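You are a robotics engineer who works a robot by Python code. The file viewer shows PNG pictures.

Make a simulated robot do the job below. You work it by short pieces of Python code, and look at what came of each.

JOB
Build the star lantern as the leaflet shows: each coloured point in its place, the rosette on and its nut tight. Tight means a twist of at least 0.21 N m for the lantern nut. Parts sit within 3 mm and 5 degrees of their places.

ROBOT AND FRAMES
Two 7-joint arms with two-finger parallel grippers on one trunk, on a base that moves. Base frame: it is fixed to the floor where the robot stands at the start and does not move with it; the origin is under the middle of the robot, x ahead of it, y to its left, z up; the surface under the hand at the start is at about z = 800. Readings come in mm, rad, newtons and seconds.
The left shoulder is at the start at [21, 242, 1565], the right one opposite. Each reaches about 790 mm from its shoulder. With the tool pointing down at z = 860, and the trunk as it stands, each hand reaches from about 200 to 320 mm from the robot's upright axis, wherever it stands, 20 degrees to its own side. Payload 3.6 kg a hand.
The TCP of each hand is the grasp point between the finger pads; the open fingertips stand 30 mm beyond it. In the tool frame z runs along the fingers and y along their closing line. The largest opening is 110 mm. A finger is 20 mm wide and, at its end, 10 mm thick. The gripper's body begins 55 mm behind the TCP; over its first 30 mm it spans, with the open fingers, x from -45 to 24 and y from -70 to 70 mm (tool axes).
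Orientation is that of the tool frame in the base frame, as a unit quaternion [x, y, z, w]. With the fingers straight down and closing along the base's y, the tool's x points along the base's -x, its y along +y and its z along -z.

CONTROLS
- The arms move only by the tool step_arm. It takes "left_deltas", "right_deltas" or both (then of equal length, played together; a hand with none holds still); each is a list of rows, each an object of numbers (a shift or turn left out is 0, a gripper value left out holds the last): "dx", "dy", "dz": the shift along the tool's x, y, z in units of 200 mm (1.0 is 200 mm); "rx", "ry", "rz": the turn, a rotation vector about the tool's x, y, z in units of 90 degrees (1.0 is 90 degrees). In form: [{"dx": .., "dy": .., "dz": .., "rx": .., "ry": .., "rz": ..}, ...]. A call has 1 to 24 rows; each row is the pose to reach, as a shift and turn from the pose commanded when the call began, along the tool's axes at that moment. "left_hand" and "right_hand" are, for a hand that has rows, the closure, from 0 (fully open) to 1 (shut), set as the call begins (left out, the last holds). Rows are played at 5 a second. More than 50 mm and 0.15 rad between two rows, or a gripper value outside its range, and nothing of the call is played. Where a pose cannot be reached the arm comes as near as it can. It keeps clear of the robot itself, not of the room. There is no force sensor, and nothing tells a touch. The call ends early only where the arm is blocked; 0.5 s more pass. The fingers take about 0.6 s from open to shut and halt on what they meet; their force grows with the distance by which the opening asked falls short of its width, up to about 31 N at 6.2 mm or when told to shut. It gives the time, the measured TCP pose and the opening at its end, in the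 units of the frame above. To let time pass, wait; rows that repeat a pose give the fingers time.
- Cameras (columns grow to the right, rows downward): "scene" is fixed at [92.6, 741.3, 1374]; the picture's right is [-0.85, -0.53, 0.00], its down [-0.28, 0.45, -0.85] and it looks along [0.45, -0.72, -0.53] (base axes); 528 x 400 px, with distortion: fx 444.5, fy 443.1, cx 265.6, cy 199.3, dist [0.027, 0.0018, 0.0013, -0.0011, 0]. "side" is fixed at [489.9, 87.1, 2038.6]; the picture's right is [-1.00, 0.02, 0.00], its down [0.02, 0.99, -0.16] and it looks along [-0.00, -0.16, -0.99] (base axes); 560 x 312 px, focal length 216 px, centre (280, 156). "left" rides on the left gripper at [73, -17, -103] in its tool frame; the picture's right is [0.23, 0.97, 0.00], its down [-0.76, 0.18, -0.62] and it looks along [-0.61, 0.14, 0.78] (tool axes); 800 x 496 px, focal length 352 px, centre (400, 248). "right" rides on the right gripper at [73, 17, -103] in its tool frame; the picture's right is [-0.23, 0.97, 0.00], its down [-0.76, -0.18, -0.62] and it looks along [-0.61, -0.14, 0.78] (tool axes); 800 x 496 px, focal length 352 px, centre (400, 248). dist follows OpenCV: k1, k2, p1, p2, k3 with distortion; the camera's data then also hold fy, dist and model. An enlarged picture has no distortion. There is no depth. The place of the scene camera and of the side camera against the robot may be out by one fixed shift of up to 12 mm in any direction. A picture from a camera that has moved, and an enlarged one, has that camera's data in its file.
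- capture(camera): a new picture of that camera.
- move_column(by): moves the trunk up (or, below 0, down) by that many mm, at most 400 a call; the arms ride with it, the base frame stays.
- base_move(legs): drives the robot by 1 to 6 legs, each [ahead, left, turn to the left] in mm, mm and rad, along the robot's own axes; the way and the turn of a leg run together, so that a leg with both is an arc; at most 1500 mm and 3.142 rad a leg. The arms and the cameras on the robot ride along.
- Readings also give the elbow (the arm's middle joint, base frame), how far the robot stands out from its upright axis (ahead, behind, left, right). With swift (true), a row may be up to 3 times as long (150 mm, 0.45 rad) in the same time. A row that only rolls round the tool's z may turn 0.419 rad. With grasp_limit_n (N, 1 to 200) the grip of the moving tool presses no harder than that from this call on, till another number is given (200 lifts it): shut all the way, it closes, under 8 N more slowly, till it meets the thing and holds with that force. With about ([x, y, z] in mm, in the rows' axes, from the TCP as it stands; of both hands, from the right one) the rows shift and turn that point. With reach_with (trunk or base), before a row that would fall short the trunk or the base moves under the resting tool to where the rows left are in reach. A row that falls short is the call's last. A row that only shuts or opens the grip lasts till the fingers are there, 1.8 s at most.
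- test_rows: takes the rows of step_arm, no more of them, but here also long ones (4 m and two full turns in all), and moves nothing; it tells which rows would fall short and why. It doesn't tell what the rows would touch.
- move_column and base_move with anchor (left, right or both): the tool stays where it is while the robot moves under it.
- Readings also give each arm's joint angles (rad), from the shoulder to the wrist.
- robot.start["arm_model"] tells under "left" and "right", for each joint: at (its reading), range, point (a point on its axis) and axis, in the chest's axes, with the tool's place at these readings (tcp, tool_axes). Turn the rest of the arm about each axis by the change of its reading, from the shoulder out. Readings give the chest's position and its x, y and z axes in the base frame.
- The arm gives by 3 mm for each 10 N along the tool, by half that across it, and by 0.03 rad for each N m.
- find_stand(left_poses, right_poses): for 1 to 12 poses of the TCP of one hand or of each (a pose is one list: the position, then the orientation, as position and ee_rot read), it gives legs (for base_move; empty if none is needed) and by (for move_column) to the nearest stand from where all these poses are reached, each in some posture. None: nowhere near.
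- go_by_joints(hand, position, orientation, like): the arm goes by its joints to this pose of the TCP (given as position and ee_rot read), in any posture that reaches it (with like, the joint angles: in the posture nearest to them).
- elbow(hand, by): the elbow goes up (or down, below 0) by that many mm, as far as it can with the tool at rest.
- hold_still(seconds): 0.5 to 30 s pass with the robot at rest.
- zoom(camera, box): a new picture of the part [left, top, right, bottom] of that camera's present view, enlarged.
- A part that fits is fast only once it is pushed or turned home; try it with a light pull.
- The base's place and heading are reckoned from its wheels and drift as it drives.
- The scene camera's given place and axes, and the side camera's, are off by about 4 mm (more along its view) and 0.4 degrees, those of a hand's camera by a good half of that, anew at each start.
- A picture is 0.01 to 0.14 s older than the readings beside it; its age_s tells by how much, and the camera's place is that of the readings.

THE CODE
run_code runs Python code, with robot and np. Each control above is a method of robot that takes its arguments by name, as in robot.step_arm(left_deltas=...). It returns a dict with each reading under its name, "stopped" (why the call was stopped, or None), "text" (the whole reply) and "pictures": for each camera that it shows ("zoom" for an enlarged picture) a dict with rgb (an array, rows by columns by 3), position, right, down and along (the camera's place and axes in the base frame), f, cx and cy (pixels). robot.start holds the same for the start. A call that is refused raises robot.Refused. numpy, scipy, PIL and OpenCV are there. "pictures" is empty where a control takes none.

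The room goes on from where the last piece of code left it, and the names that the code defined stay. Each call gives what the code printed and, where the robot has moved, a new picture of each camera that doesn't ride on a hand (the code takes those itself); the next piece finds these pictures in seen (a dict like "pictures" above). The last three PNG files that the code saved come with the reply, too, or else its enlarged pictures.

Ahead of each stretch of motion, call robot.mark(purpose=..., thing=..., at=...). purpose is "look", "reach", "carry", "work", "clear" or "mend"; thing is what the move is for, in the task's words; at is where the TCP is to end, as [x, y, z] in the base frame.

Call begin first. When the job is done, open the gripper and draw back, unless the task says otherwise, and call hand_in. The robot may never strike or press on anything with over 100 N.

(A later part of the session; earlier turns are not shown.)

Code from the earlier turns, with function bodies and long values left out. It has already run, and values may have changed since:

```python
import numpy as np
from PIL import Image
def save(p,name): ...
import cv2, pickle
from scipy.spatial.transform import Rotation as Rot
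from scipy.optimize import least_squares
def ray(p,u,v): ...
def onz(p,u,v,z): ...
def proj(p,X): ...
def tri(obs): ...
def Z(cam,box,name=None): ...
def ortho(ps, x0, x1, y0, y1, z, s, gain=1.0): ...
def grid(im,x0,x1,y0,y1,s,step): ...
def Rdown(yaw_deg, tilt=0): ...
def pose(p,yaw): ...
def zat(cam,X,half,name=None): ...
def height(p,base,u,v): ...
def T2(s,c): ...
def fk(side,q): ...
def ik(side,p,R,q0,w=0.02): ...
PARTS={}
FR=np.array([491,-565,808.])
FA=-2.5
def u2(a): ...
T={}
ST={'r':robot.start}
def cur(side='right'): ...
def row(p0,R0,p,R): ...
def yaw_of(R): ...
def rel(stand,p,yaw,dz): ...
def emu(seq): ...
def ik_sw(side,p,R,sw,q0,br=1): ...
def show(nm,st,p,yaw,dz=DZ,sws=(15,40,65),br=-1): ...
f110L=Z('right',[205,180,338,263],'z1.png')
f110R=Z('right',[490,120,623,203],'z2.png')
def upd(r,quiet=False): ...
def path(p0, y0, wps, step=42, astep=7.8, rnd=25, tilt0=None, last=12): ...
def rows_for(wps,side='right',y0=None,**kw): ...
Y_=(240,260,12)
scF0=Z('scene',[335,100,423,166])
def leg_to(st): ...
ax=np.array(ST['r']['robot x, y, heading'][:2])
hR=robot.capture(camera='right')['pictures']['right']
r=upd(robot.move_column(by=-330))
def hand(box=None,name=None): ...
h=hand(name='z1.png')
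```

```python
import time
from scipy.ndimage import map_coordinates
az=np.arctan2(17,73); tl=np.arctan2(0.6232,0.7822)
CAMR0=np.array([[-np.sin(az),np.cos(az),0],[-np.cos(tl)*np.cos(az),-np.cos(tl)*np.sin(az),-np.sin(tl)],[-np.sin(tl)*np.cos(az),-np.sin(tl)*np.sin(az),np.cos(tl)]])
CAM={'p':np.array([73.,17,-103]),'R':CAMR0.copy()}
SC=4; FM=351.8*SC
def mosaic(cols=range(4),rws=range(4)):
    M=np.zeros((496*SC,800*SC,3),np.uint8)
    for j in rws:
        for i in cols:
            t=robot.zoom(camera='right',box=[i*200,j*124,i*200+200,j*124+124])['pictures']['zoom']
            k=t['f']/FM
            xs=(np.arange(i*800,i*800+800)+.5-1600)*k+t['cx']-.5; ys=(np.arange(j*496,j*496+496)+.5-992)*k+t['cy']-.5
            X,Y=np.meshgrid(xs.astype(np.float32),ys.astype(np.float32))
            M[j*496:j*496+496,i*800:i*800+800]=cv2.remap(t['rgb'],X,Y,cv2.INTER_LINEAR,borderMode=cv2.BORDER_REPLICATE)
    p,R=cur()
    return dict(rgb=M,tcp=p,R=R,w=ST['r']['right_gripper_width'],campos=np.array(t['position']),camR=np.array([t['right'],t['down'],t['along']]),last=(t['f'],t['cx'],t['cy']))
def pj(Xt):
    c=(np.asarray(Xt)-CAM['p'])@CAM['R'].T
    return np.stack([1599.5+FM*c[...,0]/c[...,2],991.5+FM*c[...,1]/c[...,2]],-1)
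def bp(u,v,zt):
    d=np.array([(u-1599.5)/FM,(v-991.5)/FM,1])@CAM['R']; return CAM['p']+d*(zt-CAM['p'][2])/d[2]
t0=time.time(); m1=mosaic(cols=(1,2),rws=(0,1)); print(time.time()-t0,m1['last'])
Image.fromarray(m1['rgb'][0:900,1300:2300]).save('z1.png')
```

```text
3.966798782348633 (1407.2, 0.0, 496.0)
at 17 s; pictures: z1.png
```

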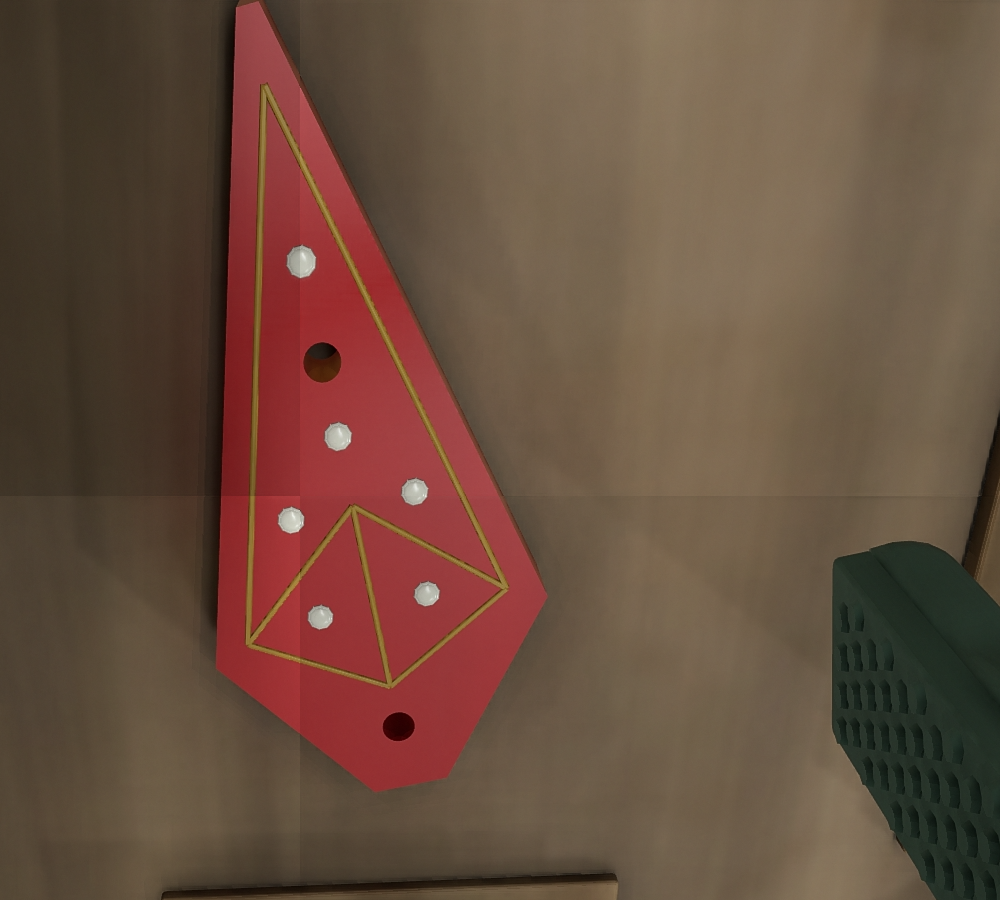

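```python
def seg(a,b,n,lo=0.08,hi=0.92):
    a=np.array(a,float);b=np.array(b,float);t=np.linspace(lo,hi,n)[:,None]; return a+(b-a)*t,np.tile((b-a)/np.linalg.norm(b-a),(n,1))
def circ(c,r,n,a0=0,a1=360):
    a=np.radians(np.linspace(a0,a1,n,endpoint=False)+(a1-a0)/n/2); return np.array(c)+r*np.c_[np.cos(a),np.sin(a),0*a],np.c_[-np.sin(a),np.cos(a),0*a]
PS=dict(xb=-12.,wb=6.6,xs=18.,ws=28.25,xt=107.,wt=1.6,rh=2.85,rd=2.0,zd=0.1)
DOTS=[(23,9),(23,-9),(40,10),(40,-10),(51,0),(76,0)]
def point_model(s=PS):
    V=[(s['xb'],-s['wb']),(s['xs'],-s['ws']),(s['xt'],-s['wt']),(s['xt'],s['wt']),(s['xs'],s['ws']),(s['xb'],s['wb'])]
    E=[];L=[]
    for i,n in enumerate([16,36,3,36,16,8]):
        E.append(seg((*V[i],0),(*V[(i+1)%6],0),n,*((.3,.7) if n==3 else (.08,.92))));L+=['e%d'%i]*n
    for k,x in enumerate((0,62)): E.append(circ((x,0,0),s['rh'],24));L+=['h%d'%k]*24
    for k,d in enumerate(DOTS): E.append(circ((*d,s['zd']),s['rd'],20));L+=['d%d'%k]*20
    return np.vstack([e[0] for e in E]),np.vstack([e[1] for e in E]),np.array(L)
def xf(x,X): return Rot.from_rotvec(x[3:6]).apply(X)+x[:3]
def prep(m):
    if 'f32' not in m: m['f32']=cv2.GaussianBlur(np.sqrt(m['rgb'].astype(np.float32))*16,(0,0),0.8)
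    return m['f32']
def occl(Xt,w):
    # hidden by fingers or the body?
    o=CAM['p']; hid=np.zeros(len(Xt),bool); D=Xt-o
    boxes=[([-11.5,w/2-1,0],[11.5,w/2+12.5,31]),([-11.5,-w/2-12.5,0],[11.5,-w/2+1,31]),([-12.5,w/2-1,-56],[12.5,w/2+17,4]),([-12.5,-w/2-17,-56],[12.5,-w/2+1,4]),([-45,-58,-100],[24,58,-54])]
    for lo,hi in boxes:
        t1=(np.array(lo)-o)/D;t2=(np.array(hi)-o)/D; tn=np.minimum(t1,t2).max(1);tf=np.maximum(t1,t2).min(1); hid|=(tn<tf)&(tn<1.0)
    return hid
def find_edges(m,Xt,Tt,rng,thr=5,chan=None,pol=None):
    I=prep(m); U=pj(Xt); t=pj(Xt+0.01*Tt)-U; t/=np.linalg.norm(t,axis=1)[:,None]; N=np.c_[-t[:,1],t[:,0]]
    s=np.arange(-rng-1,rng+1.01,0.5); G=U[:,None]+s[None,:,None]*N[:,None]
    prof=0
    for k in (-1.5,0,1.5):
        H=G+k*t[:,None]; prof=prof+np.stack([map_coordinates(I[...,c],[H[...,1],H[...,0]],order=1,mode='nearest') for c in range(3)],-1)/3
    g=(prof[:,4:]-prof[:,:-4])/2; ss=s[2:-2]
    g=np.linalg.norm(g,axis=2) if chan is None else (g@np.array(chan))*(pol[:,None] if pol is not None else 1)
    gw=g*np.exp(-0.5*(ss/(rng*1.0))**2); i=np.clip(gw.argmax(1),1,len(ss)-2); ar=np.arange(len(i))
    a,b,c=g[ar,i-1],g[ar,i],g[ar,i+1]; off=ss[i]+0.5*np.clip(0.5*(a-c)/np.minimum(a-2*b+c,-1e-6),-1,1)
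    Q=U+off[:,None]*N
    ok=(b>thr)&(i>1)&(i<len(ss)-2)&(U[:,0]>5)&(U[:,0]<3194)&(U[:,1]>5)&(U[:,1]<1978)
    ok&=(np.abs((Q[:,0]+400.5)%800-400)>3.5)&(np.abs((Q[:,1]+248.5)%496-248)>3.5)&(prof.sum(2).min(1)>1)
    return Q,N,ok
def fit_point(m,x0,rngs=(14,6,3,2.5),free=(),s=None,verbose=True):
    s=dict(s or PS); x=np.array(x0,float)
    for rng in rngs:
        X,Tn,L=point_model(s); Xt=xf(x,X); Q,N,ok=find_edges(m,Xt,Rot.from_rotvec(x[3:6]).apply(Tn),rng); ok&=~occl(Xt,m['w'])
        fr=free if rng<5 else ()
        def f(v):
            s2=dict(s);s2.update(zip(fr,v[6:])); return ((pj(xf(v,point_model(s2)[0] if fr else X))-Q)*N).sum(1)[ok]
        so=least_squares(f,np.r_[x,[s[k] for k in fr]],loss='cauchy',f_scale=max(0.5,rng/5),x_scale=np.r_[1,1,1,.02,.02,.02,[1]*len(fr)]); x=so.x[:6]; s.update(zip(fr,so.x[6:]))
    res=so.fun
    if verbose: print('point fit n',ok.sum(),'med|r| %.2f'%np.median(np.abs(res)),'inl %.2f'%(np.abs(res)<1).mean(),{k:round(float(s[k]),2) for k in free},{str(l):round(float(np.median(res[L[ok]==l])),1) for l in np.unique(L[ok])})
    return x,s
def pnp(obj,uv,x0):
    return least_squares(lambda v:(pj(xf(v,np.array(obj,float)))-np.array(uv)).ravel(),x0).x
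def to_tool(m,P,th):
    return np.r_[m['R'].inv().apply(P-m['tcp']),(m['R'].inv()*Rot.from_euler('z',th,degrees=True)).as_rotvec()]
def to_base(m,x):
    R=m['R']*Rot.from_rotvec(x[3:6]); e=R.apply([1,0,0]); return m['R'].apply(x[:3])+m['tcp'],np.degrees(np.arctan2(e[1],e[0])),np.degrees(R.apply([0,0,1])[:2])
def blobs_init(m,x0):
    # coarse: match white dots and holes by a search over shift and turn
    I=m['rgb'].astype(np.float32); W=cv2.GaussianBlur(I.min(2),(0,0),6)-cv2.GaussianBlur(I.min(2),(0,0),20)
    D=np.array([(*d,0) for d in DOTS],float); best=(-1e9,None); R0=Rot.from_rotvec(x0[3:])
    g=np.stack(np.meshgrid(np.arange(-18,18.1,.75),np.arange(-18,18.1,.75),[-5,0,5]),-1).reshape(-1,3)
    for a in np.arange(-8,8.1,1):
        Ra=Rot.from_euler('z',a,degrees=True); U=pj(R0.apply((Ra.apply(D)[None]+g[:,None]).reshape(-1,3))+x0[:3])
        sc=np.clip(map_coordinates(W,[U[:,1],U[:,0]],order=1),-10,40).reshape(-1,6).sum(1); i=sc.argmax()
        if sc[i]>best[0]: best=(sc[i],np.r_[x0[:3]+R0.apply(g[i]),(R0*Ra).as_rotvec()])
    x=best[1]; uv=[]
    for u,v in pj(xf(x,D)):
        u=int(round(u));v=int(round(v)); w=W[max(v-9,0):v+10,u-9:u+10]; j,i=np.unravel_index(w.argmax(),w.shape); uv.append((u-9+i,max(v-9,0)+j))
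    uv=np.array(uv,float)
    v=least_squares(lambda v:(pj(xf(np.r_[v[:3],(Rot.from_rotvec(x[3:])*Rot.from_euler('z',v[3])).as_rotvec()],D))-uv).ravel(),np.r_[x[:3],0],loss='cauchy',f_scale=2).x
    return np.r_[v[:3],(Rot.from_rotvec(x[3:])*Rot.from_euler('z',v[3])).as_rotvec()]
x0=blobs_init(m1,to_tool(m1,*PARTS['red'])); print(to_base(m1,x0))
x1,s=fit_point(m1,x0,free=('xb','wb','xs','ws','xt','wt','rh','rd','zd'),rngs=(8,4,3,2.5,2.5)); print(x1,to_base(m1,x1))
```

```text
(array([688.99, 324.96, 812.21]), np.float64(-83.13274592849486), array([0., 0.]))
point fit n 168 med|r| 0.08 inl 1.00 {'xb': -12.02, 'wb': 5.51, 'xs': -1811.16, 'ws': -1320.5, 'xt': 558.06, 'wt': -1612.79, 'rh': 2.78, 'rd': 2.05, 'zd': 0.17} {'d0': -0.0, 'd1': 0.1, 'd2': -0.1, 'd3': 0.1, 'd4': -0.0, 'd5': 0.0, 'e0': -0.0, 'e4': 0.0, 'e5': -0.1, 'h0': 0.1, 'h1': -0.1}
[-45.64   7.2  119.68   3.14   0.    -0.  ] (array([688.96, 324.65, 812.72]), np.float64(-82.74744160648095), array([0.13, 0.07]))
at 17 s; pictures: none, as the robot has not moved
```

```python
def fit_point(m,x0,rngs=(10,5,3,2.5),free=(),s=None,verbose=True,skip=()):
    s=dict(s or PS); x=np.array(x0,float)
    for rng in rngs:
        X,Tn,L=point_model(s); Xt=xf(x,X); Q,N,ok=find_edges(m,Xt,Rot.from_rotvec(x[3:6]).apply(Tn),rng); ok&=~occl(Xt,m['w'])&~np.isin(L,skip)
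        fr=free if rng<5 else (); s0=np.array([s[k] for k in fr])
        def f(v):
            s2=dict(s);s2.update(zip(fr,v[6:])); return np.r_[((pj(xf(v,point_model(s2)[0] if fr else X))-Q)*N).sum(1)[ok],(v[6:]-s0)*0.7]
        so=least_squares(f,np.r_[x,s0],loss='soft_l1' if rng>=5 else 'cauchy',f_scale=max(0.5,rng/5),x_scale=np.r_[1,1,1,.02,.02,.02,[1]*len(fr)]); x=so.x[:6]; s.update(zip(fr,so.x[6:]))
    res=so.fun[:ok.sum()]
    if verbose: print('point fit n',ok.sum(),'med|r| %.2f'%np.median(np.abs(res)),'inl %.2f'%(np.abs(res)<1).mean(),{k:round(float(s[k]),2) for k in free},{str(l):round(float(np.median(res[L[ok]==l])),1) for l in np.unique(L[ok])})
    return x,s
PS.update(rh=2.8,rd=2.05,zd=0.17)
x1,s=fit_point(m1,x0,free=('xb','wb','xs','ws','xt','wt','rh','rd','zd'),rngs=(8,4,3,2.5,2.5)); print(x1,to_base(m1,x1))
for u,v in [(375,792),(447,777),(216,668),(548,596),(236,6),(260,1)]:
    R=Rot.from_rotvec(x1[3:]); print(R.inv().apply(bp(u+1300,v,x1[2])-x1[:3]))
# finger corners with the nominal camera
for p,pts in ((f110L,[(398,95),(506,303)]),(f110R,[(261,116),(260,374)])):
    for u,v in pts:
        U=(u+.5-p['cx'])/p['f']*FM+1599.5;V=(v+.5-p['cy'])/p['f']*FM+991.5; print('tip',bp(U,V,30))
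```

```text
point fit n 266 med|r| 0.07 inl 1.00 {'xb': -12.03, 'wb': 6.61, 'xs': 18.0, 'ws': 28.44, 'xt': 107.01, 'wt': 1.53, 'rh': 2.78, 'rd': 2.05, 'zd': 0.17} {'d0': -0.1, 'd1': 0.0, 'd2': -0.0, 'd3': 0.1, 'd4': -0.0, 'd5': -0.0, 'e0': 0.0, 'e1': 0.0, 'e2': 0.0, 'e3': 0.0, 'e4': -0.1, 'e5': -0.0, 'h0': 0.1, 'h1': -0.1}
[-45.64   7.21 119.69   3.14   0.    -0.  ] (array([688.96, 324.66, 812.71]), np.float64(-82.73695937623611), array([-0.05,  0.03]))
[-12.11   6.56   0.  ]
[-11.99  -6.7    0.01]
[17.96 28.32 -0.04]
[ 17.96 -28.51   0.01]
[107.09   1.42  -0.08]
[106.9   -1.74  -0.07]
tip [ 10.44 -54.73  30.  ]
tip [ -8.55 -54.86  30.  ]
tip [10.49 55.56 30.  ]
tip [-8.66 55.55 30.  ]
at 17 s; pictures: none, as the robot has not moved
```

```python
PS.update(xb=-12.0,wb=6.6,xs=18.0,ws=28.44,xt=107.0,wt=1.53,rh=2.79)
CAM['p']=np.array([72.1,16.6,-103.])
GA=44
def near(a,ref): return a+360*round((ref-a)/360)
def go(wps,hand=None,limit=None,test=True,extra=0,**kw):
    rows=rows_for(wps,**kw); rows+= [rows[-1]]*extra
    assert len(rows)<=24,len(rows)
    if test:
        t=robot.test_rows(right_deltas=rows)['text']
        if 'every row' not in t: print('NOT MOVED:',t); return None
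    a=dict(right_deltas=rows)
    if hand is not None: a['right_hand']=float(np.clip(1-hand/110,0,1))
    if limit is not None: a['grasp_limit_n']=limit
    print(len(rows),'rows'); return upd(robot.step_arm(**a))
def mark(purpose,thing,at): robot.mark(purpose=purpose,thing=thing,at=[round(float(x),1) for x in at])
x1,_=fit_point(m1,x1+[-0.9,-0.4,0,0,0,0]); P,th,_=to_base(m1,x1); print(P,th)
g=P+GA*u2(th)+[0,0,18]; yw=near(th+180,97)
mark('reach','red point',g)
go([(g+[0,0,35],yw),(g,yw)],hand=64,rnd=12)
m2=mosaic(cols=(0,1,2),rws=(0,1,2)); x2,_=fit_point(m2,blobs_init(m2,to_tool(m2,P,th))); print(x2,to_base(m2,x2))
Image.fromarray(m2['rgb'][:1488,:2400]).resize((1200,744)).save('z1.png')
```

```text
point fit n 266 med|r| 0.08 inl 1.00 {} {'d0': -0.1, 'd1': 0.0, 'd2': -0.0, 'd3': 0.1, 'd4': -0.0, 'd5': -0.0, 'e0': 0.0, 'e1': -0.0, 'e2': -0.0, 'e3': 0.0, 'e4': -0.1, 'e5': -0.1, 'h0': 0.1, 'h1': -0.0}
[689.24 325.59 812.76] -82.73600948689128
5 rows
t 18.7 R [694.8 282.7 830.7] yaw 97.29 z-axis [0. 0.] w 63.8 q [ 1.11  0.39 -1.47  1.55  1.58 -1.73  0.22] elb [619.4, 11.2, 1074.7]
point fit n 256 med|r| 0.14 inl 0.96 {} {'d0': -0.2, 'd1': 0.0, 'd2': -0.3, 'd3': -0.1, 'd4': -0.3, 'd5': -0.9, 'e0': 0.1, 'e1': 0.1, 'e2': -0.7, 'e3': 0.1, 'e4': -0.0, 'h0': -0.0, 'h1': -0.3}
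[-43.37   0.31  18.43  -3.14  -0.    -0.  ] (array([688.99, 325.68, 812.27]), np.float64(-82.73253509025352), array([ 0.1 , -0.11]))
at 19 s; pictures: scene, side, z1.png
```

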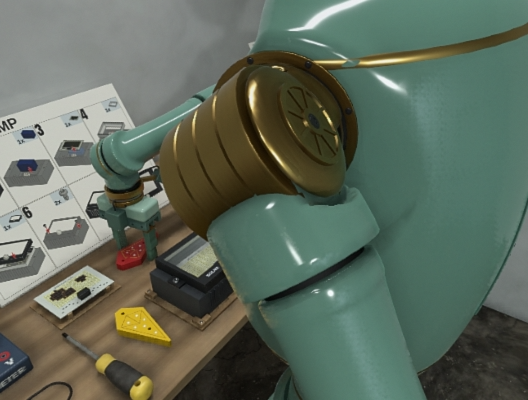

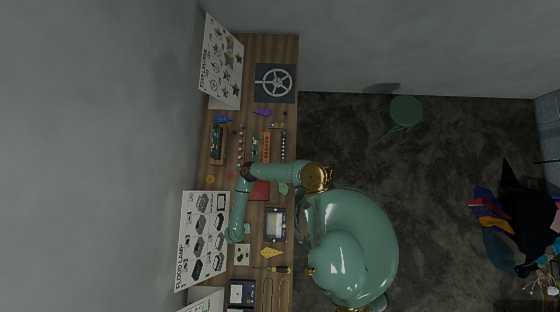

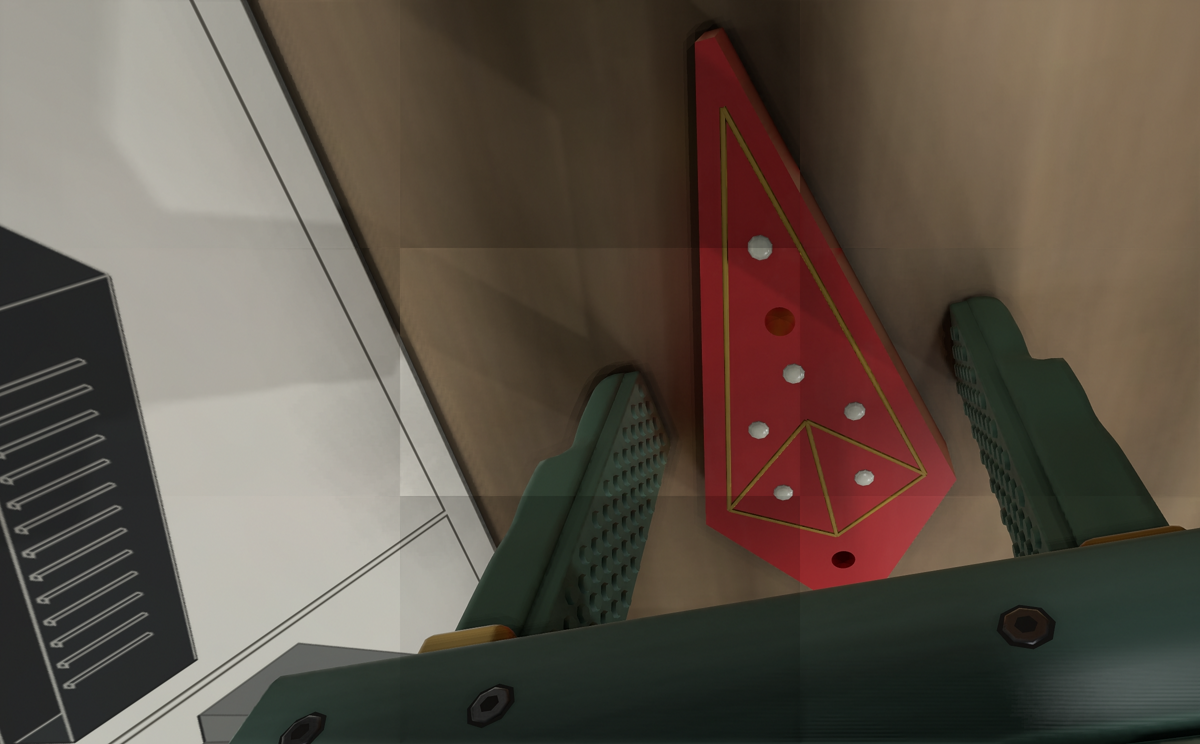

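```python
def grip(width=0,limit=None,n=1):
    a=dict(right_deltas=[dict(dx=0.)]*n,right_hand=float(np.clip(1-width/110,0,1)))
    if limit: a['grasp_limit_n']=limit
    return upd(robot.step_arm(**a))
def hinfo(x): 
    R=Rot.from_rotvec(x[3:]); e=R.apply([1,0,0]); return 'hole0 %s  ang %.2f  tilt %s'%(x[:3],np.degrees(np.arctan2(e[1],e[0])),np.degrees(R.apply([0,0,1])[:2]))
r=grip(0,20); 
m3=mosaic(cols=(1,2),rws=(0,1,2)); x3,_=fit_point(m3,blobs_init(m3,x2)); print(hinfo(x2));print(hinfo(x3))
Image.fromarray(m3['rgb'][:1488,800:2400]).resize((1000,930)).save('z1.png')
```

```text
t 19.9 R [694.8 282.8 830.9] yaw 97.29 z-axis [-0.09  0.08] w 46.6 q [ 1.11  0.39 -1.47  1.55  1.58 -1.73  0.22] elb [619.4, 11.2, 1074.7]
point fit n 241 med|r| 0.16 inl 0.96 {} {'d0': -0.1, 'd1': 0.1, 'd2': -0.3, 'd3': -0.3, 'd4': -0.3, 'd5': -0.8, 'e0': 0.1, 'e1': 0.1, 'e2': -0.5, 'e3': 0.1, 'e4': -0.0, 'h0': -0.0, 'h1': -0.3}
hole0 [-43.37   0.31  18.43]  ang 0.03  tilt [ 0.13 -0.08]
hole0 [-43.44  -0.3   18.47]  ang 0.04  tilt [ 0.14 -0.07]
at 20 s; pictures: scene, side, z1.png
```

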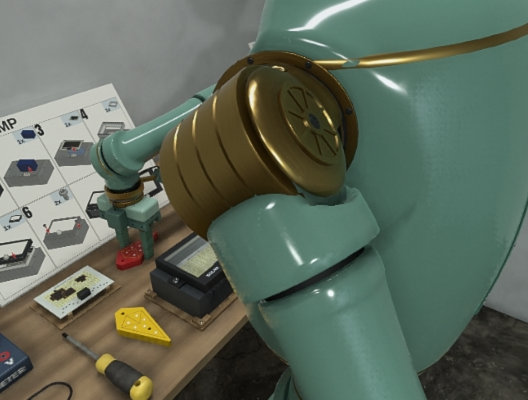

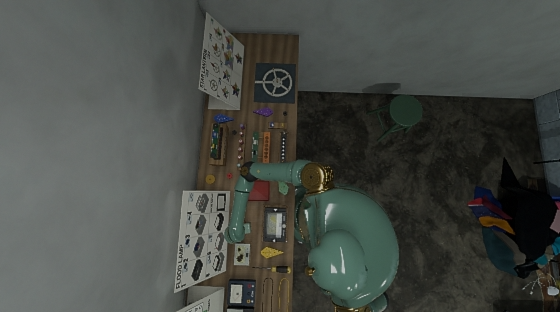

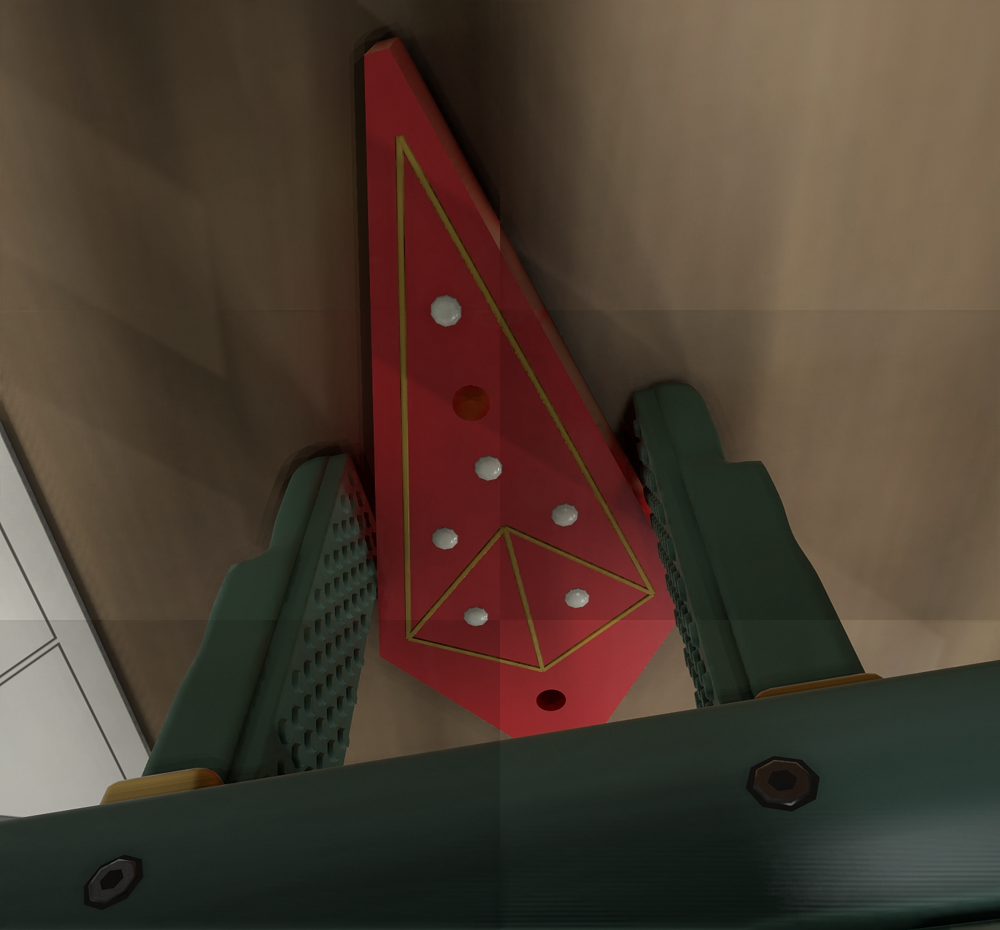

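```python
def rel_now(st,p,yaw):
    x,y,h=ST['r']['robot x, y, heading']; d=np.degrees(h)-st[2]
    return Rot.from_euler('z',d,degrees=True).apply(np.array(p)-[st[0],st[1],0])+[x,y,0],yaw+d
def show(nm,st,p,yaw,sws=(30,50,70)):
    q_,y_=rel_now(st,p,yaw) if st else (np.array(p),yaw); C=np.array(ST['r']['chest axes']); c=np.array(ST['r']['chest position'])
    for sw in sws:
        q,e,E=ik_sw('right',C@(q_-c),C@Rdown(y_).as_matrix(),sw,np.array([0.6,0.3,0.,1.5,2,-2.2,0]),-1)
        print(nm,round(yaw),'sw',sw,q,'err%.2f'%e,'elb',(C.T@E+c).round())
F1=(180,-70,10)
put=FR+(22+GA)*u2(FA)+[0,0,31]
show('put',F1,put,177.5);show('hov',F1,put+[0,0,85],177.5)
p0,R0=cur()
q_,y_=rel_now(F1,put+[0,0,85],177.5); print(q_,y_)
wps=[(p0+[0,0,85],97),([690,50,935],135),(q_,y_)]
rows=rows_for(wps,y0=97); print(len(rows)); print(robot.test_rows(right_deltas=rows+[row(p0,R0,q_-[0,0,90],Rdown(y_))])['text'])
```

```text
put 178 sw 30 [-0.07  0.54  0.63  1.7   1.43 -2.34 -2.52] err0.00 elb [ 367. -133.  975.]
put 178 sw 50 [-0.24  0.76  0.49  1.7   1.52 -2.06 -2.49] err0.00 elb [ 350. -186. 1020.]
put 178 sw 70 [-0.4   0.99  0.38  1.7   1.58 -1.75 -2.48] err0.00 elb [ 353. -228. 1078.]
hov 178 sw 30 [-0.04  0.65  0.7   1.86  2.04 -2.93 -1.94] err0.00 elb [ 381. -157.  995.]
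hov 178 sw 50 [-0.27  0.86  0.63  1.86  1.85 -2.37 -2.2 ] err0.00 elb [ 357. -208. 1047.]
hov 178 sw 70 [-0.55  1.08  0.64  1.86  1.83 -1.97 -2.31] err0.00 elb [ 350. -246. 1114.]
[ 638.18 -217.13  924.  ] 180.1050714928781
16
every row is in reach
at 20 s; pictures: scene, side
```

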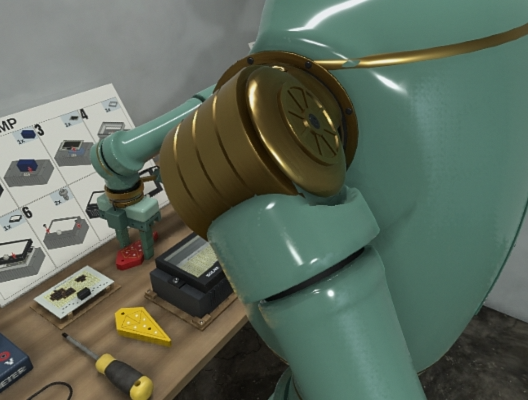

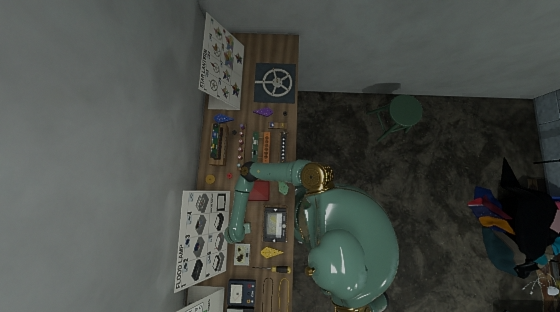

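```python
mark('carry','red point',put)
go(wps,y0=97)
m4=mosaic(cols=(1,2),rws=(0,1,2)); x4,_=fit_point(m4,blobs_init(m4,x3)); print(hinfo(x4))
if np.linalg.norm(x4[:3]-x3[:3])<3:
    r=upd(robot.base_move(legs=[leg_to(F1)])); print(r['robot x, y, heading'])
    m5=mosaic(); x5,_=fit_point(m5,blobs_init(m5,x4)); print(hinfo(x5))
    Image.fromarray(m5['rgb']).resize((1600,992)).save('z1.png')
```

```text
16 rows
t 24.0 R [ 637.7 -216.2  923.7] yaw -179.54 z-axis [0.11 0.12] w 0.0 q [ 0.89  1.78 -1.33  1.86  1.9  -1.2  -2.51] elb [393.1, -263.9, 1265.0]
point fit n 18 med|r| 0.47 inl 0.72 {} {'d0': -0.7, 'd4': -0.5, 'e1': -0.2, 'e3': 0.0, 'e4': 0.1, 'h1': 0.5}
hole0 [-33.89 -18.94  23.37]  ang -3.36  tilt [ 0.42 -2.06]
at 24 s; pictures: scene, side, 121_zoom.png, 122_zoom.png, 123_zoom.png
```

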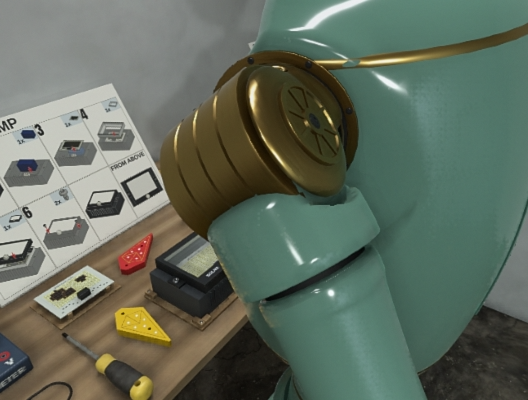

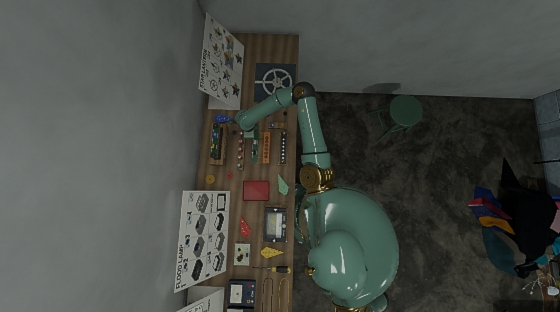

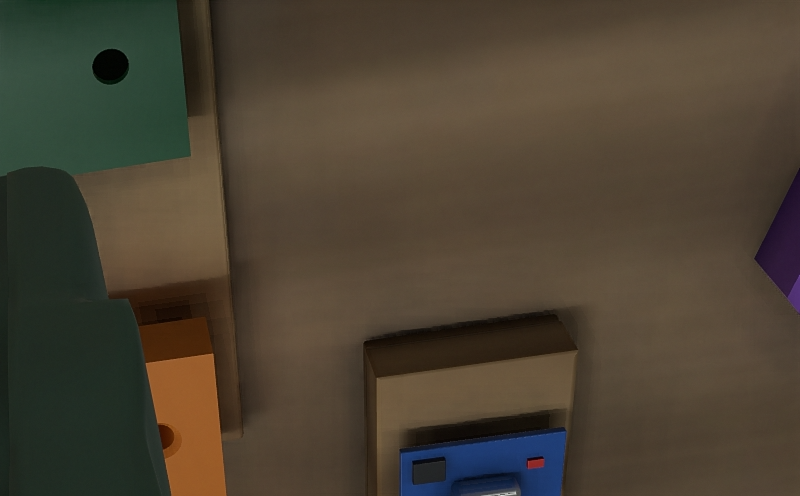

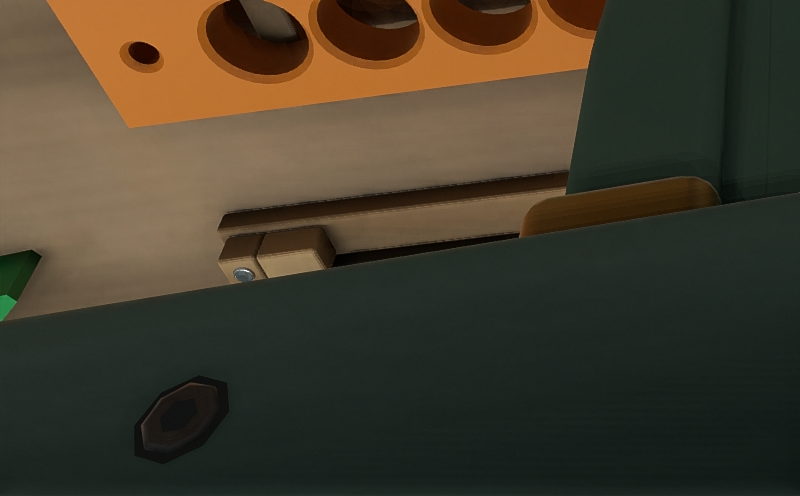

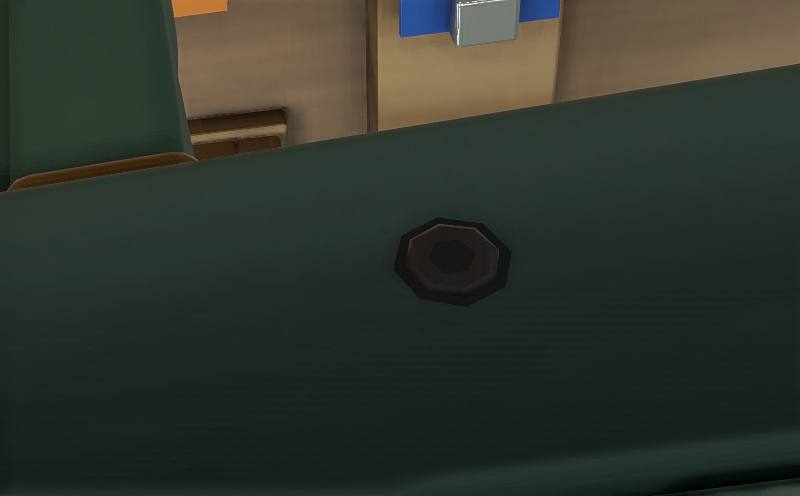

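```python
scR2=zat('scene',[700,280,810],70,'z1.png'); sR2=Z('side',[200,200,293,252],'z2.png'); print(ST['r']['text'])
```

```text
t: 24.0
left_position: [235.8, 609.2, 570.4]
left_ee_rot: [-0.483, 0.876, 0.003, 0.0]
left_gripper_width: 110.0
left_joint angles: [-0.595, 0.335, -0.091, 1.491, 0.508, -0.892, 1.115]
left_elbow: [59.9, 575.9, 987.5]
right_position: [637.7, -216.2, 923.7]
right_ee_rot: [1.0, 0.004, 0.001, -0.001]
right_gripper_width: 0.0
right_joint angles: [0.894, 1.785, -1.328, 1.861, 1.902, -1.197, -2.506]
right_elbow: [393.1, -263.9, 1265.0]
right joints allow a turn about the tool's z of: [5.585, -0.524]
trunk travel left (down, up): [-348.0, 415.0]
robot x, y, heading: [239.0, 263.1, 0.22]
stands out: [379.0, 308.0, 402.0, 623.0]
chest position: [278.7, 275.4, 1234.8]
chest axes: [[0.9707, 0.2146, -0.1083], [-0.2159, 0.9764, 0.0001], [0.1058, 0.0233, 0.9941]]
at 24 s; pictures: z1.png, z2.png
```

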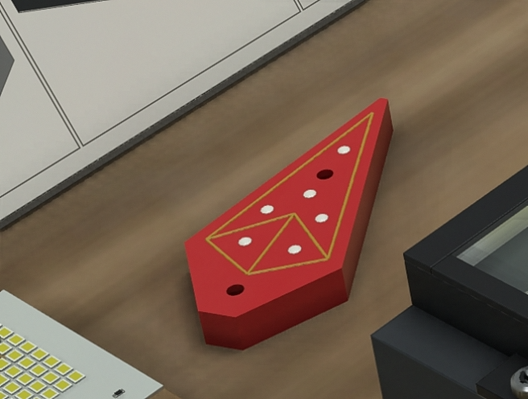

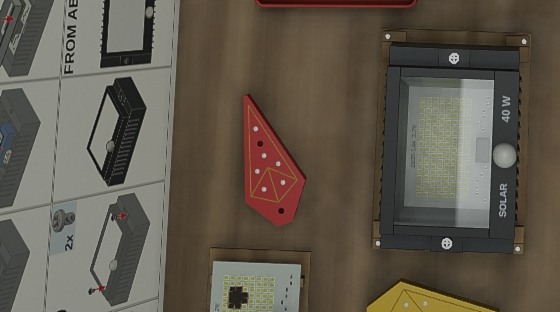

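```python
A=onz(sR2,281,211,814);B=onz(sR2,260,143.5,814); thr=np.degrees(np.arctan2(*(B-A)[[1,0]])); A=A+[-3.5,7,-1.5]; print(A,thr)
AL=np.degrees(np.arctan2(28.44-1.53,89))
def grasp_of(P,th,depth=12,shift=2,flat=1):
    # flat=+1: pad flat on the point's left side
    n=np.array([np.sin(np.radians(AL)),flat*np.cos(np.radians(AL)),0]); t=np.array([np.cos(np.radians(AL)),-flat*np.sin(np.radians(AL)),0])
    c=np.array([18,-flat*28.44,0])+27.23*n+shift*t
    return P+Rot.from_euler('z',th,degrees=True).apply(c)+[0,0,30-depth], th-flat*AL
g,yw=grasp_of(A,thr); yw+=180; print(g,yw)
mark('mend','red point',g)
go([([690,60,925],125),(g+[0,0,65],yw)],y0=180,hand=74,rnd=40)
m1=mosaic(cols=(1,2),rws=(0,1,2)); x1,_=fit_point(m1,blobs_init(m1,to_tool(m1,A,thr))); P,th,tl_=to_base(m1,x1); print(P,th,tl_)
Image.fromarray(m1['rgb'][:1488,800:2400]).resize((1000,930)).save('z1.png')
```

```text
[672.86 332.05 812.5 ] -71.99731424955502
[678.65 304.7  830.5 ] 91.17949258185695
15 rows
t 27.6 R [682.3 303.8 894.3] yaw 91.13 z-axis [-0.16 -0.  ] w 74.2 q [ 1.21  0.36 -1.45  1.66  1.74 -1.89  0.5 ] elb [634.6, 19.8, 1101.6]
point fit n 278 med|r| 0.12 inl 1.00 {} {'d0': -0.3, 'd1': -0.1, 'd2': -0.4, 'd3': -0.2, 'd4': -0.3, 'd5': -0.4, 'e0': -0.0, 'e1': 0.1, 'e3': 0.0, 'e4': -0.0, 'e5': 0.0, 'h0': -0.0, 'h1': -0.1}
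[673.09 331.66 812.44] -71.42912897807929 [ 0.02 -0.09]
at 28 s; pictures: scene, side, z1.png
```

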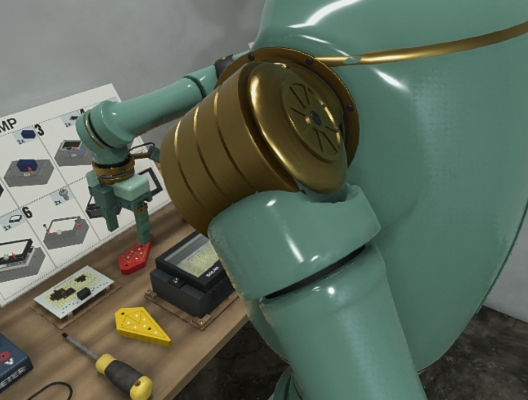

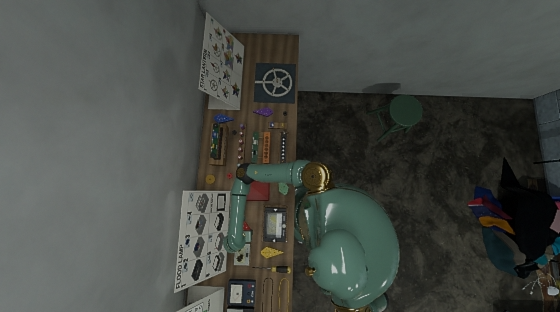

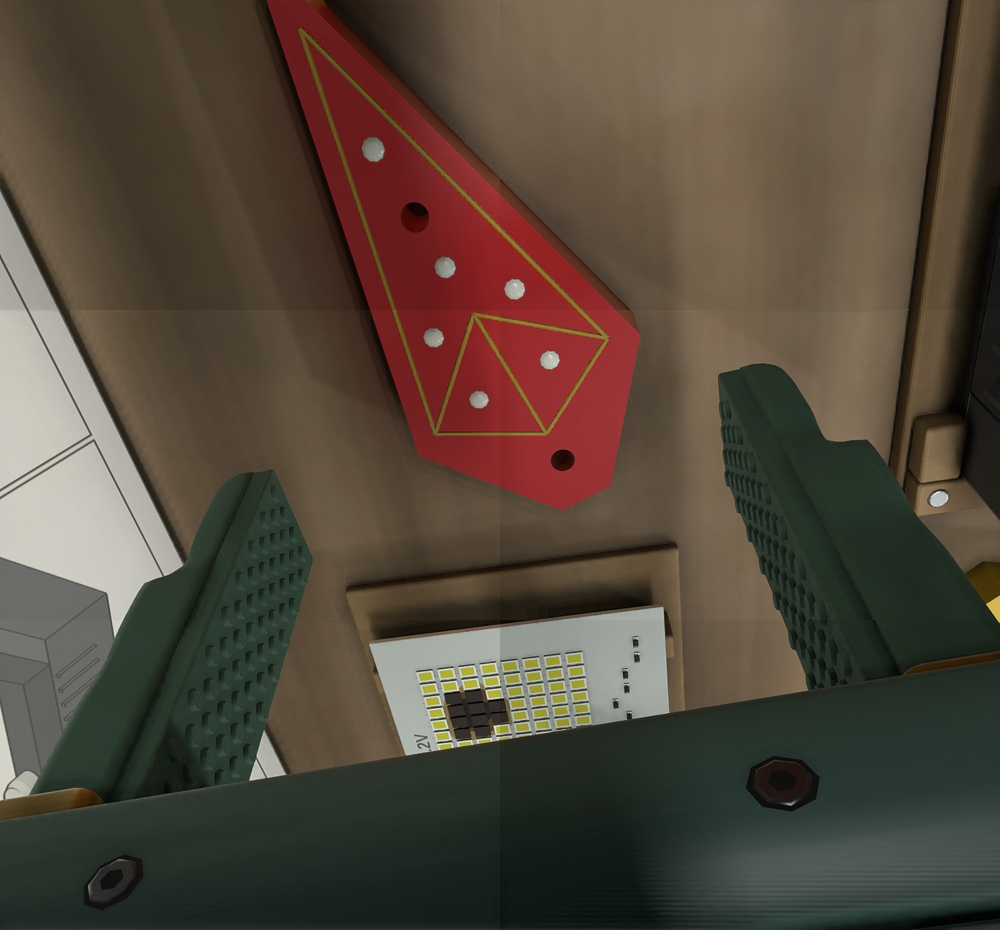

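```python
g,yw=grasp_of(P,th); yw+=180
mark('reach','red point',g)
go([(g+[0,0,25],yw),(g,yw)],y0=91,rnd=10)
r=grip(0,200,n=2)
m3=mosaic(cols=(1,2),rws=(0,1,2)); x3,_=fit_point(m3,blobs_init(m3,to_tool(m3,P,th))); print(hinfo(x3),to_base(m3,x3))
mark('carry','red point',put)
p0,R0=cur(); go([(p0+[0,0,30],yw)],y0=91,step=15,last=8)
m4=mosaic(cols=(1,2),rws=(0,1,2)); x4,_=fit_point(m4,blobs_init(m4,x3)); print(hinfo(x4))
Image.fromarray(m4['rgb'][:1488,800:2400]).resize((1000,930)).save('z1.png')
```

```text
4 rows
t 28.9 R [680.4 304.5 829.8] yaw 91.78 z-axis [ 0.25 -0.4 ] w 74.2 q [ 1.09  0.33 -1.47  1.54  1.55 -1.76  0.38] elb [610.9, 25.9, 1068.2]
t 29.8 R [680.5 304.7 829.6] yaw 91.62 z-axis [ 0.08 -0.24] w 53.4 q [ 1.09  0.33 -1.47  1.54  1.56 -1.76  0.38] elb [610.9, 25.9, 1068.2]
point fit n 264 med|r| 0.16 inl 0.92 {} {'d0': -0.2, 'd1': -0.3, 'd2': -0.3, 'd3': -0.6, 'd4': -0.6, 'd5': -0.8, 'e0': 0.0, 'e1': 0.0, 'e3': -0.0, 'e4': 0.0, 'e5': 0.1, 'h0': -0.1, 'h1': -0.4}
hole0 [-27.72   5.1   17.67]  ang -16.75  tilt [0.47 0.15] (array([674.65, 332.19, 811.8 ]), np.float64(-71.62532751334264), array([-0.22, -0.23]))
3 rows
t 30.7 R [679.5 305.6 860.3] yaw 91.62 z-axis [-0.    0.32] w 53.4 q [ 1.14  0.35 -1.46  1.61  1.64 -1.82  0.43] elb [622.6, 22.6, 1084.5]
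point fit n 258 med|r| 0.17 inl 0.93 {} {'d0': -0.2, 'd1': -0.2, 'd2': -0.4, 'd3': -0.6, 'd4': -0.7, 'd5': -0.8, 'e0': 0.1, 'e1': 0.1, 'e3': -0.0, 'e4': -0.1, 'e5': -0.1, 'h0': -0.1, 'h1': -0.4}
hole0 [-27.76   5.09  17.69]  ang -16.79  tilt [0.58 0.17]
at 31 s; pictures: scene, side, z1.png
```

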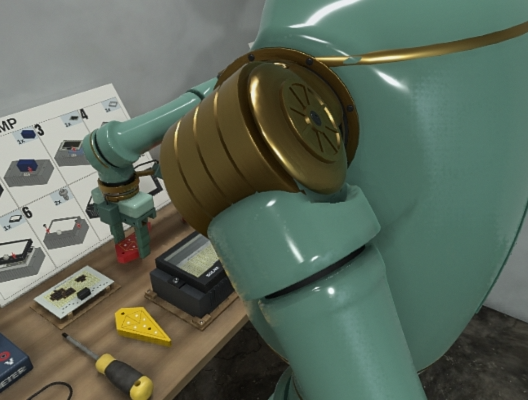

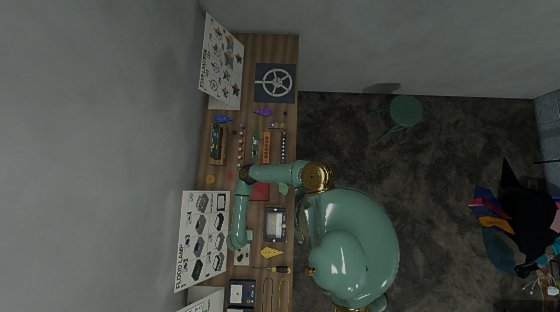

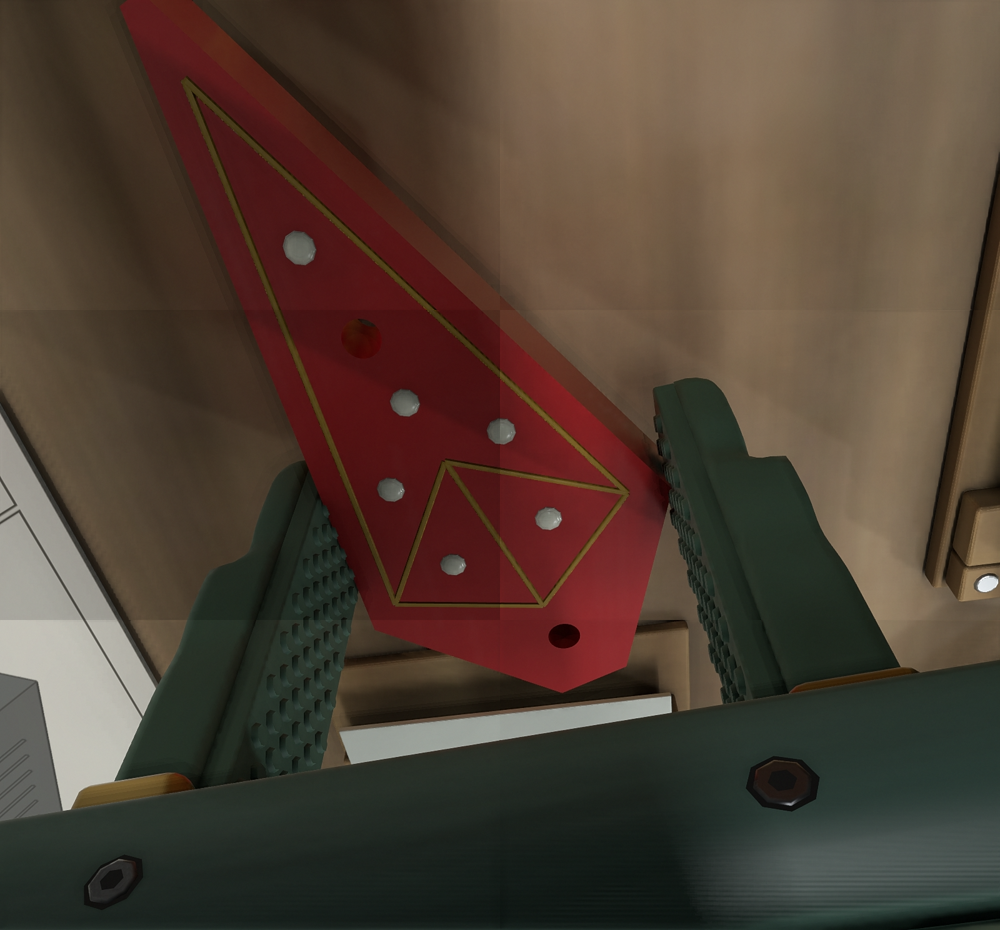

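```python
def tcp_for(Ph,th,xh):
    # TCP (tool straight down) that puts the held point's inner hole (top face) at Ph with direction th
    e=Rot.from_rotvec(xh[3:]).apply([1,0,0]); a0=np.degrees(np.arctan2(*(Rdown(0).apply(e))[[1,0]])); yw=th-a0
    return Ph-Rdown(yw).apply(xh[:3]),yw
FR=np.array([489.,-560,807.])
put,yput=tcp_for(FR+22*u2(FA)+[0,0,14],FA,x4); yput=near(yput,160); print(put,yput)
F1=(190,-50,10)
q_,y_=rel_now(F1,put+[0,0,85],yput); print(q_,y_)
mark('carry','red point',put)
p0,R0=cur()
go([(p0+[0,-10,55],93),([685,50,932],125),(q_,y_)],y0=91)
if ST['r']['right_gripper_width']>50:
    r=upd(robot.base_move(legs=[leg_to(F1)])); print(r['robot x, y, heading'])
    m5=mosaic(); x5,_=fit_point(m5,blobs_init(m5,x4)); print(hinfo(x5))
    Image.fromarray(m5['rgb']).resize((1600,992)).save('z1.png')
```

```text
[ 538.86 -565.32  838.69] 160.71341116440627
[ 610.92 -235.83  923.69] 163.3184826572844
16 rows
t 34.6 R [ 609.9 -237.4  924.9] yaw 163.45 z-axis [ 0.31 -0.28] w 53.4 q [ 0.92  1.87 -1.42  1.9   1.89 -1.12 -2.29] elb [372.8, -269.2, 1279.9]
t 37.8 R [ 537.7 -566.   924.7] yaw 160.89 z-axis [ 0.3  -0.28] w 53.4 q [ 0.92  1.87 -1.42  1.9   1.9  -1.12 -2.29] elb [301.9, -584.1, 1280.0]
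[190.5, -47.7, 0.177]
point fit n 263 med|r| 0.26 inl 0.84 {} {'d0': -0.0, 'd1': -0.6, 'd2': -1.1, 'd3': -0.9, 'd4': -1.0, 'd5': 0.8, 'e0': 0.2, 'e1': -0.0, 'e3': -0.1, 'e4': 0.2, 'e5': -0.0, 'h0': -0.0, 'h1': -0.4}
hole0 [-27.79   5.08  17.65]  ang -16.73  tilt [0.51 0.07]
at 38 s; pictures: scene, side, z1.png
```

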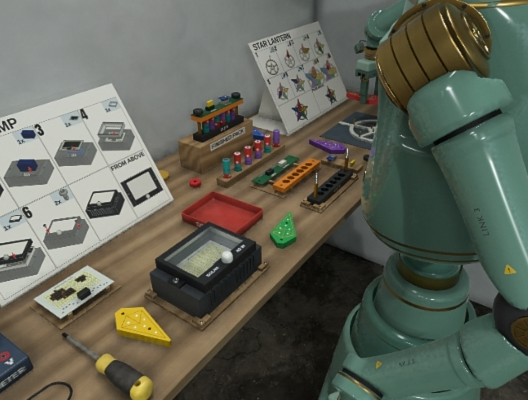

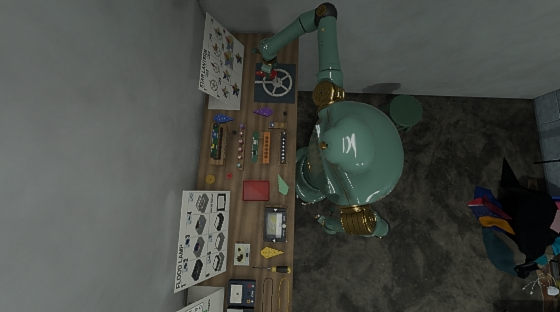

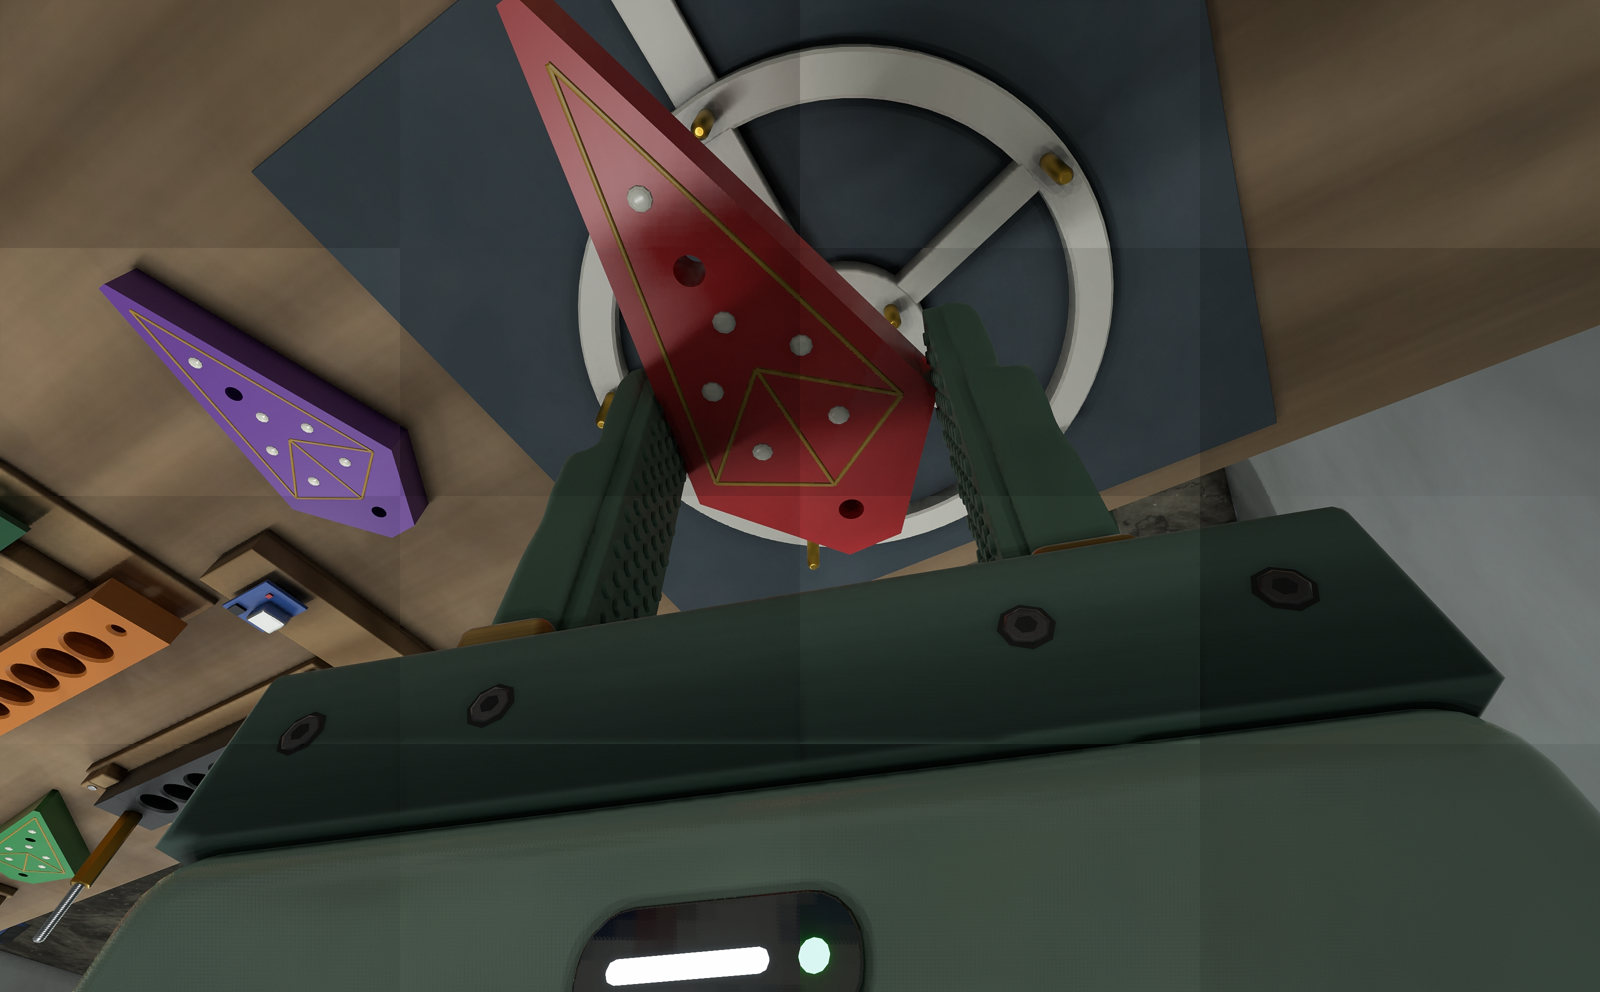

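```python
Image.fromarray(m5['rgb'][60:420,1280:1760]).resize((1200,900),Image.BICUBIC).save('z1.png')
Image.fromarray(m5['rgb'][230:690,1690:2270]).resize((1160,920),Image.BICUBIC).save('z2.png')
xp,_=fit_point(m5,blobs_init(m5,to_tool(m5,PARTS['purple'][0]+[-2,4,-1.5],-2.9))); print(to_base(m5,xp),hinfo(xp))
```

```text
point fit n 277 med|r| 0.18 inl 1.00 {} {'d0': 0.3, 'd1': 0.3, 'd2': 0.3, 'd3': 0.3, 'd4': 0.2, 'd5': 0.3, 'e0': -0.1, 'e1': -0.1, 'e2': -0.0, 'e3': -0.0, 'e4': -0.0, 'e5': -0.0, 'h0': 0.4, 'h1': 0.2}
(array([ 538.45, -368.46,  811.76]), np.float64(-2.2247570767547806), array([-0.08, -0.  ])) hole0 [ -64.71 -187.23  111.96]  ang -16.89  tilt [0.3 0.2]
at 38 s; pictures: z1.png, z2.png
```

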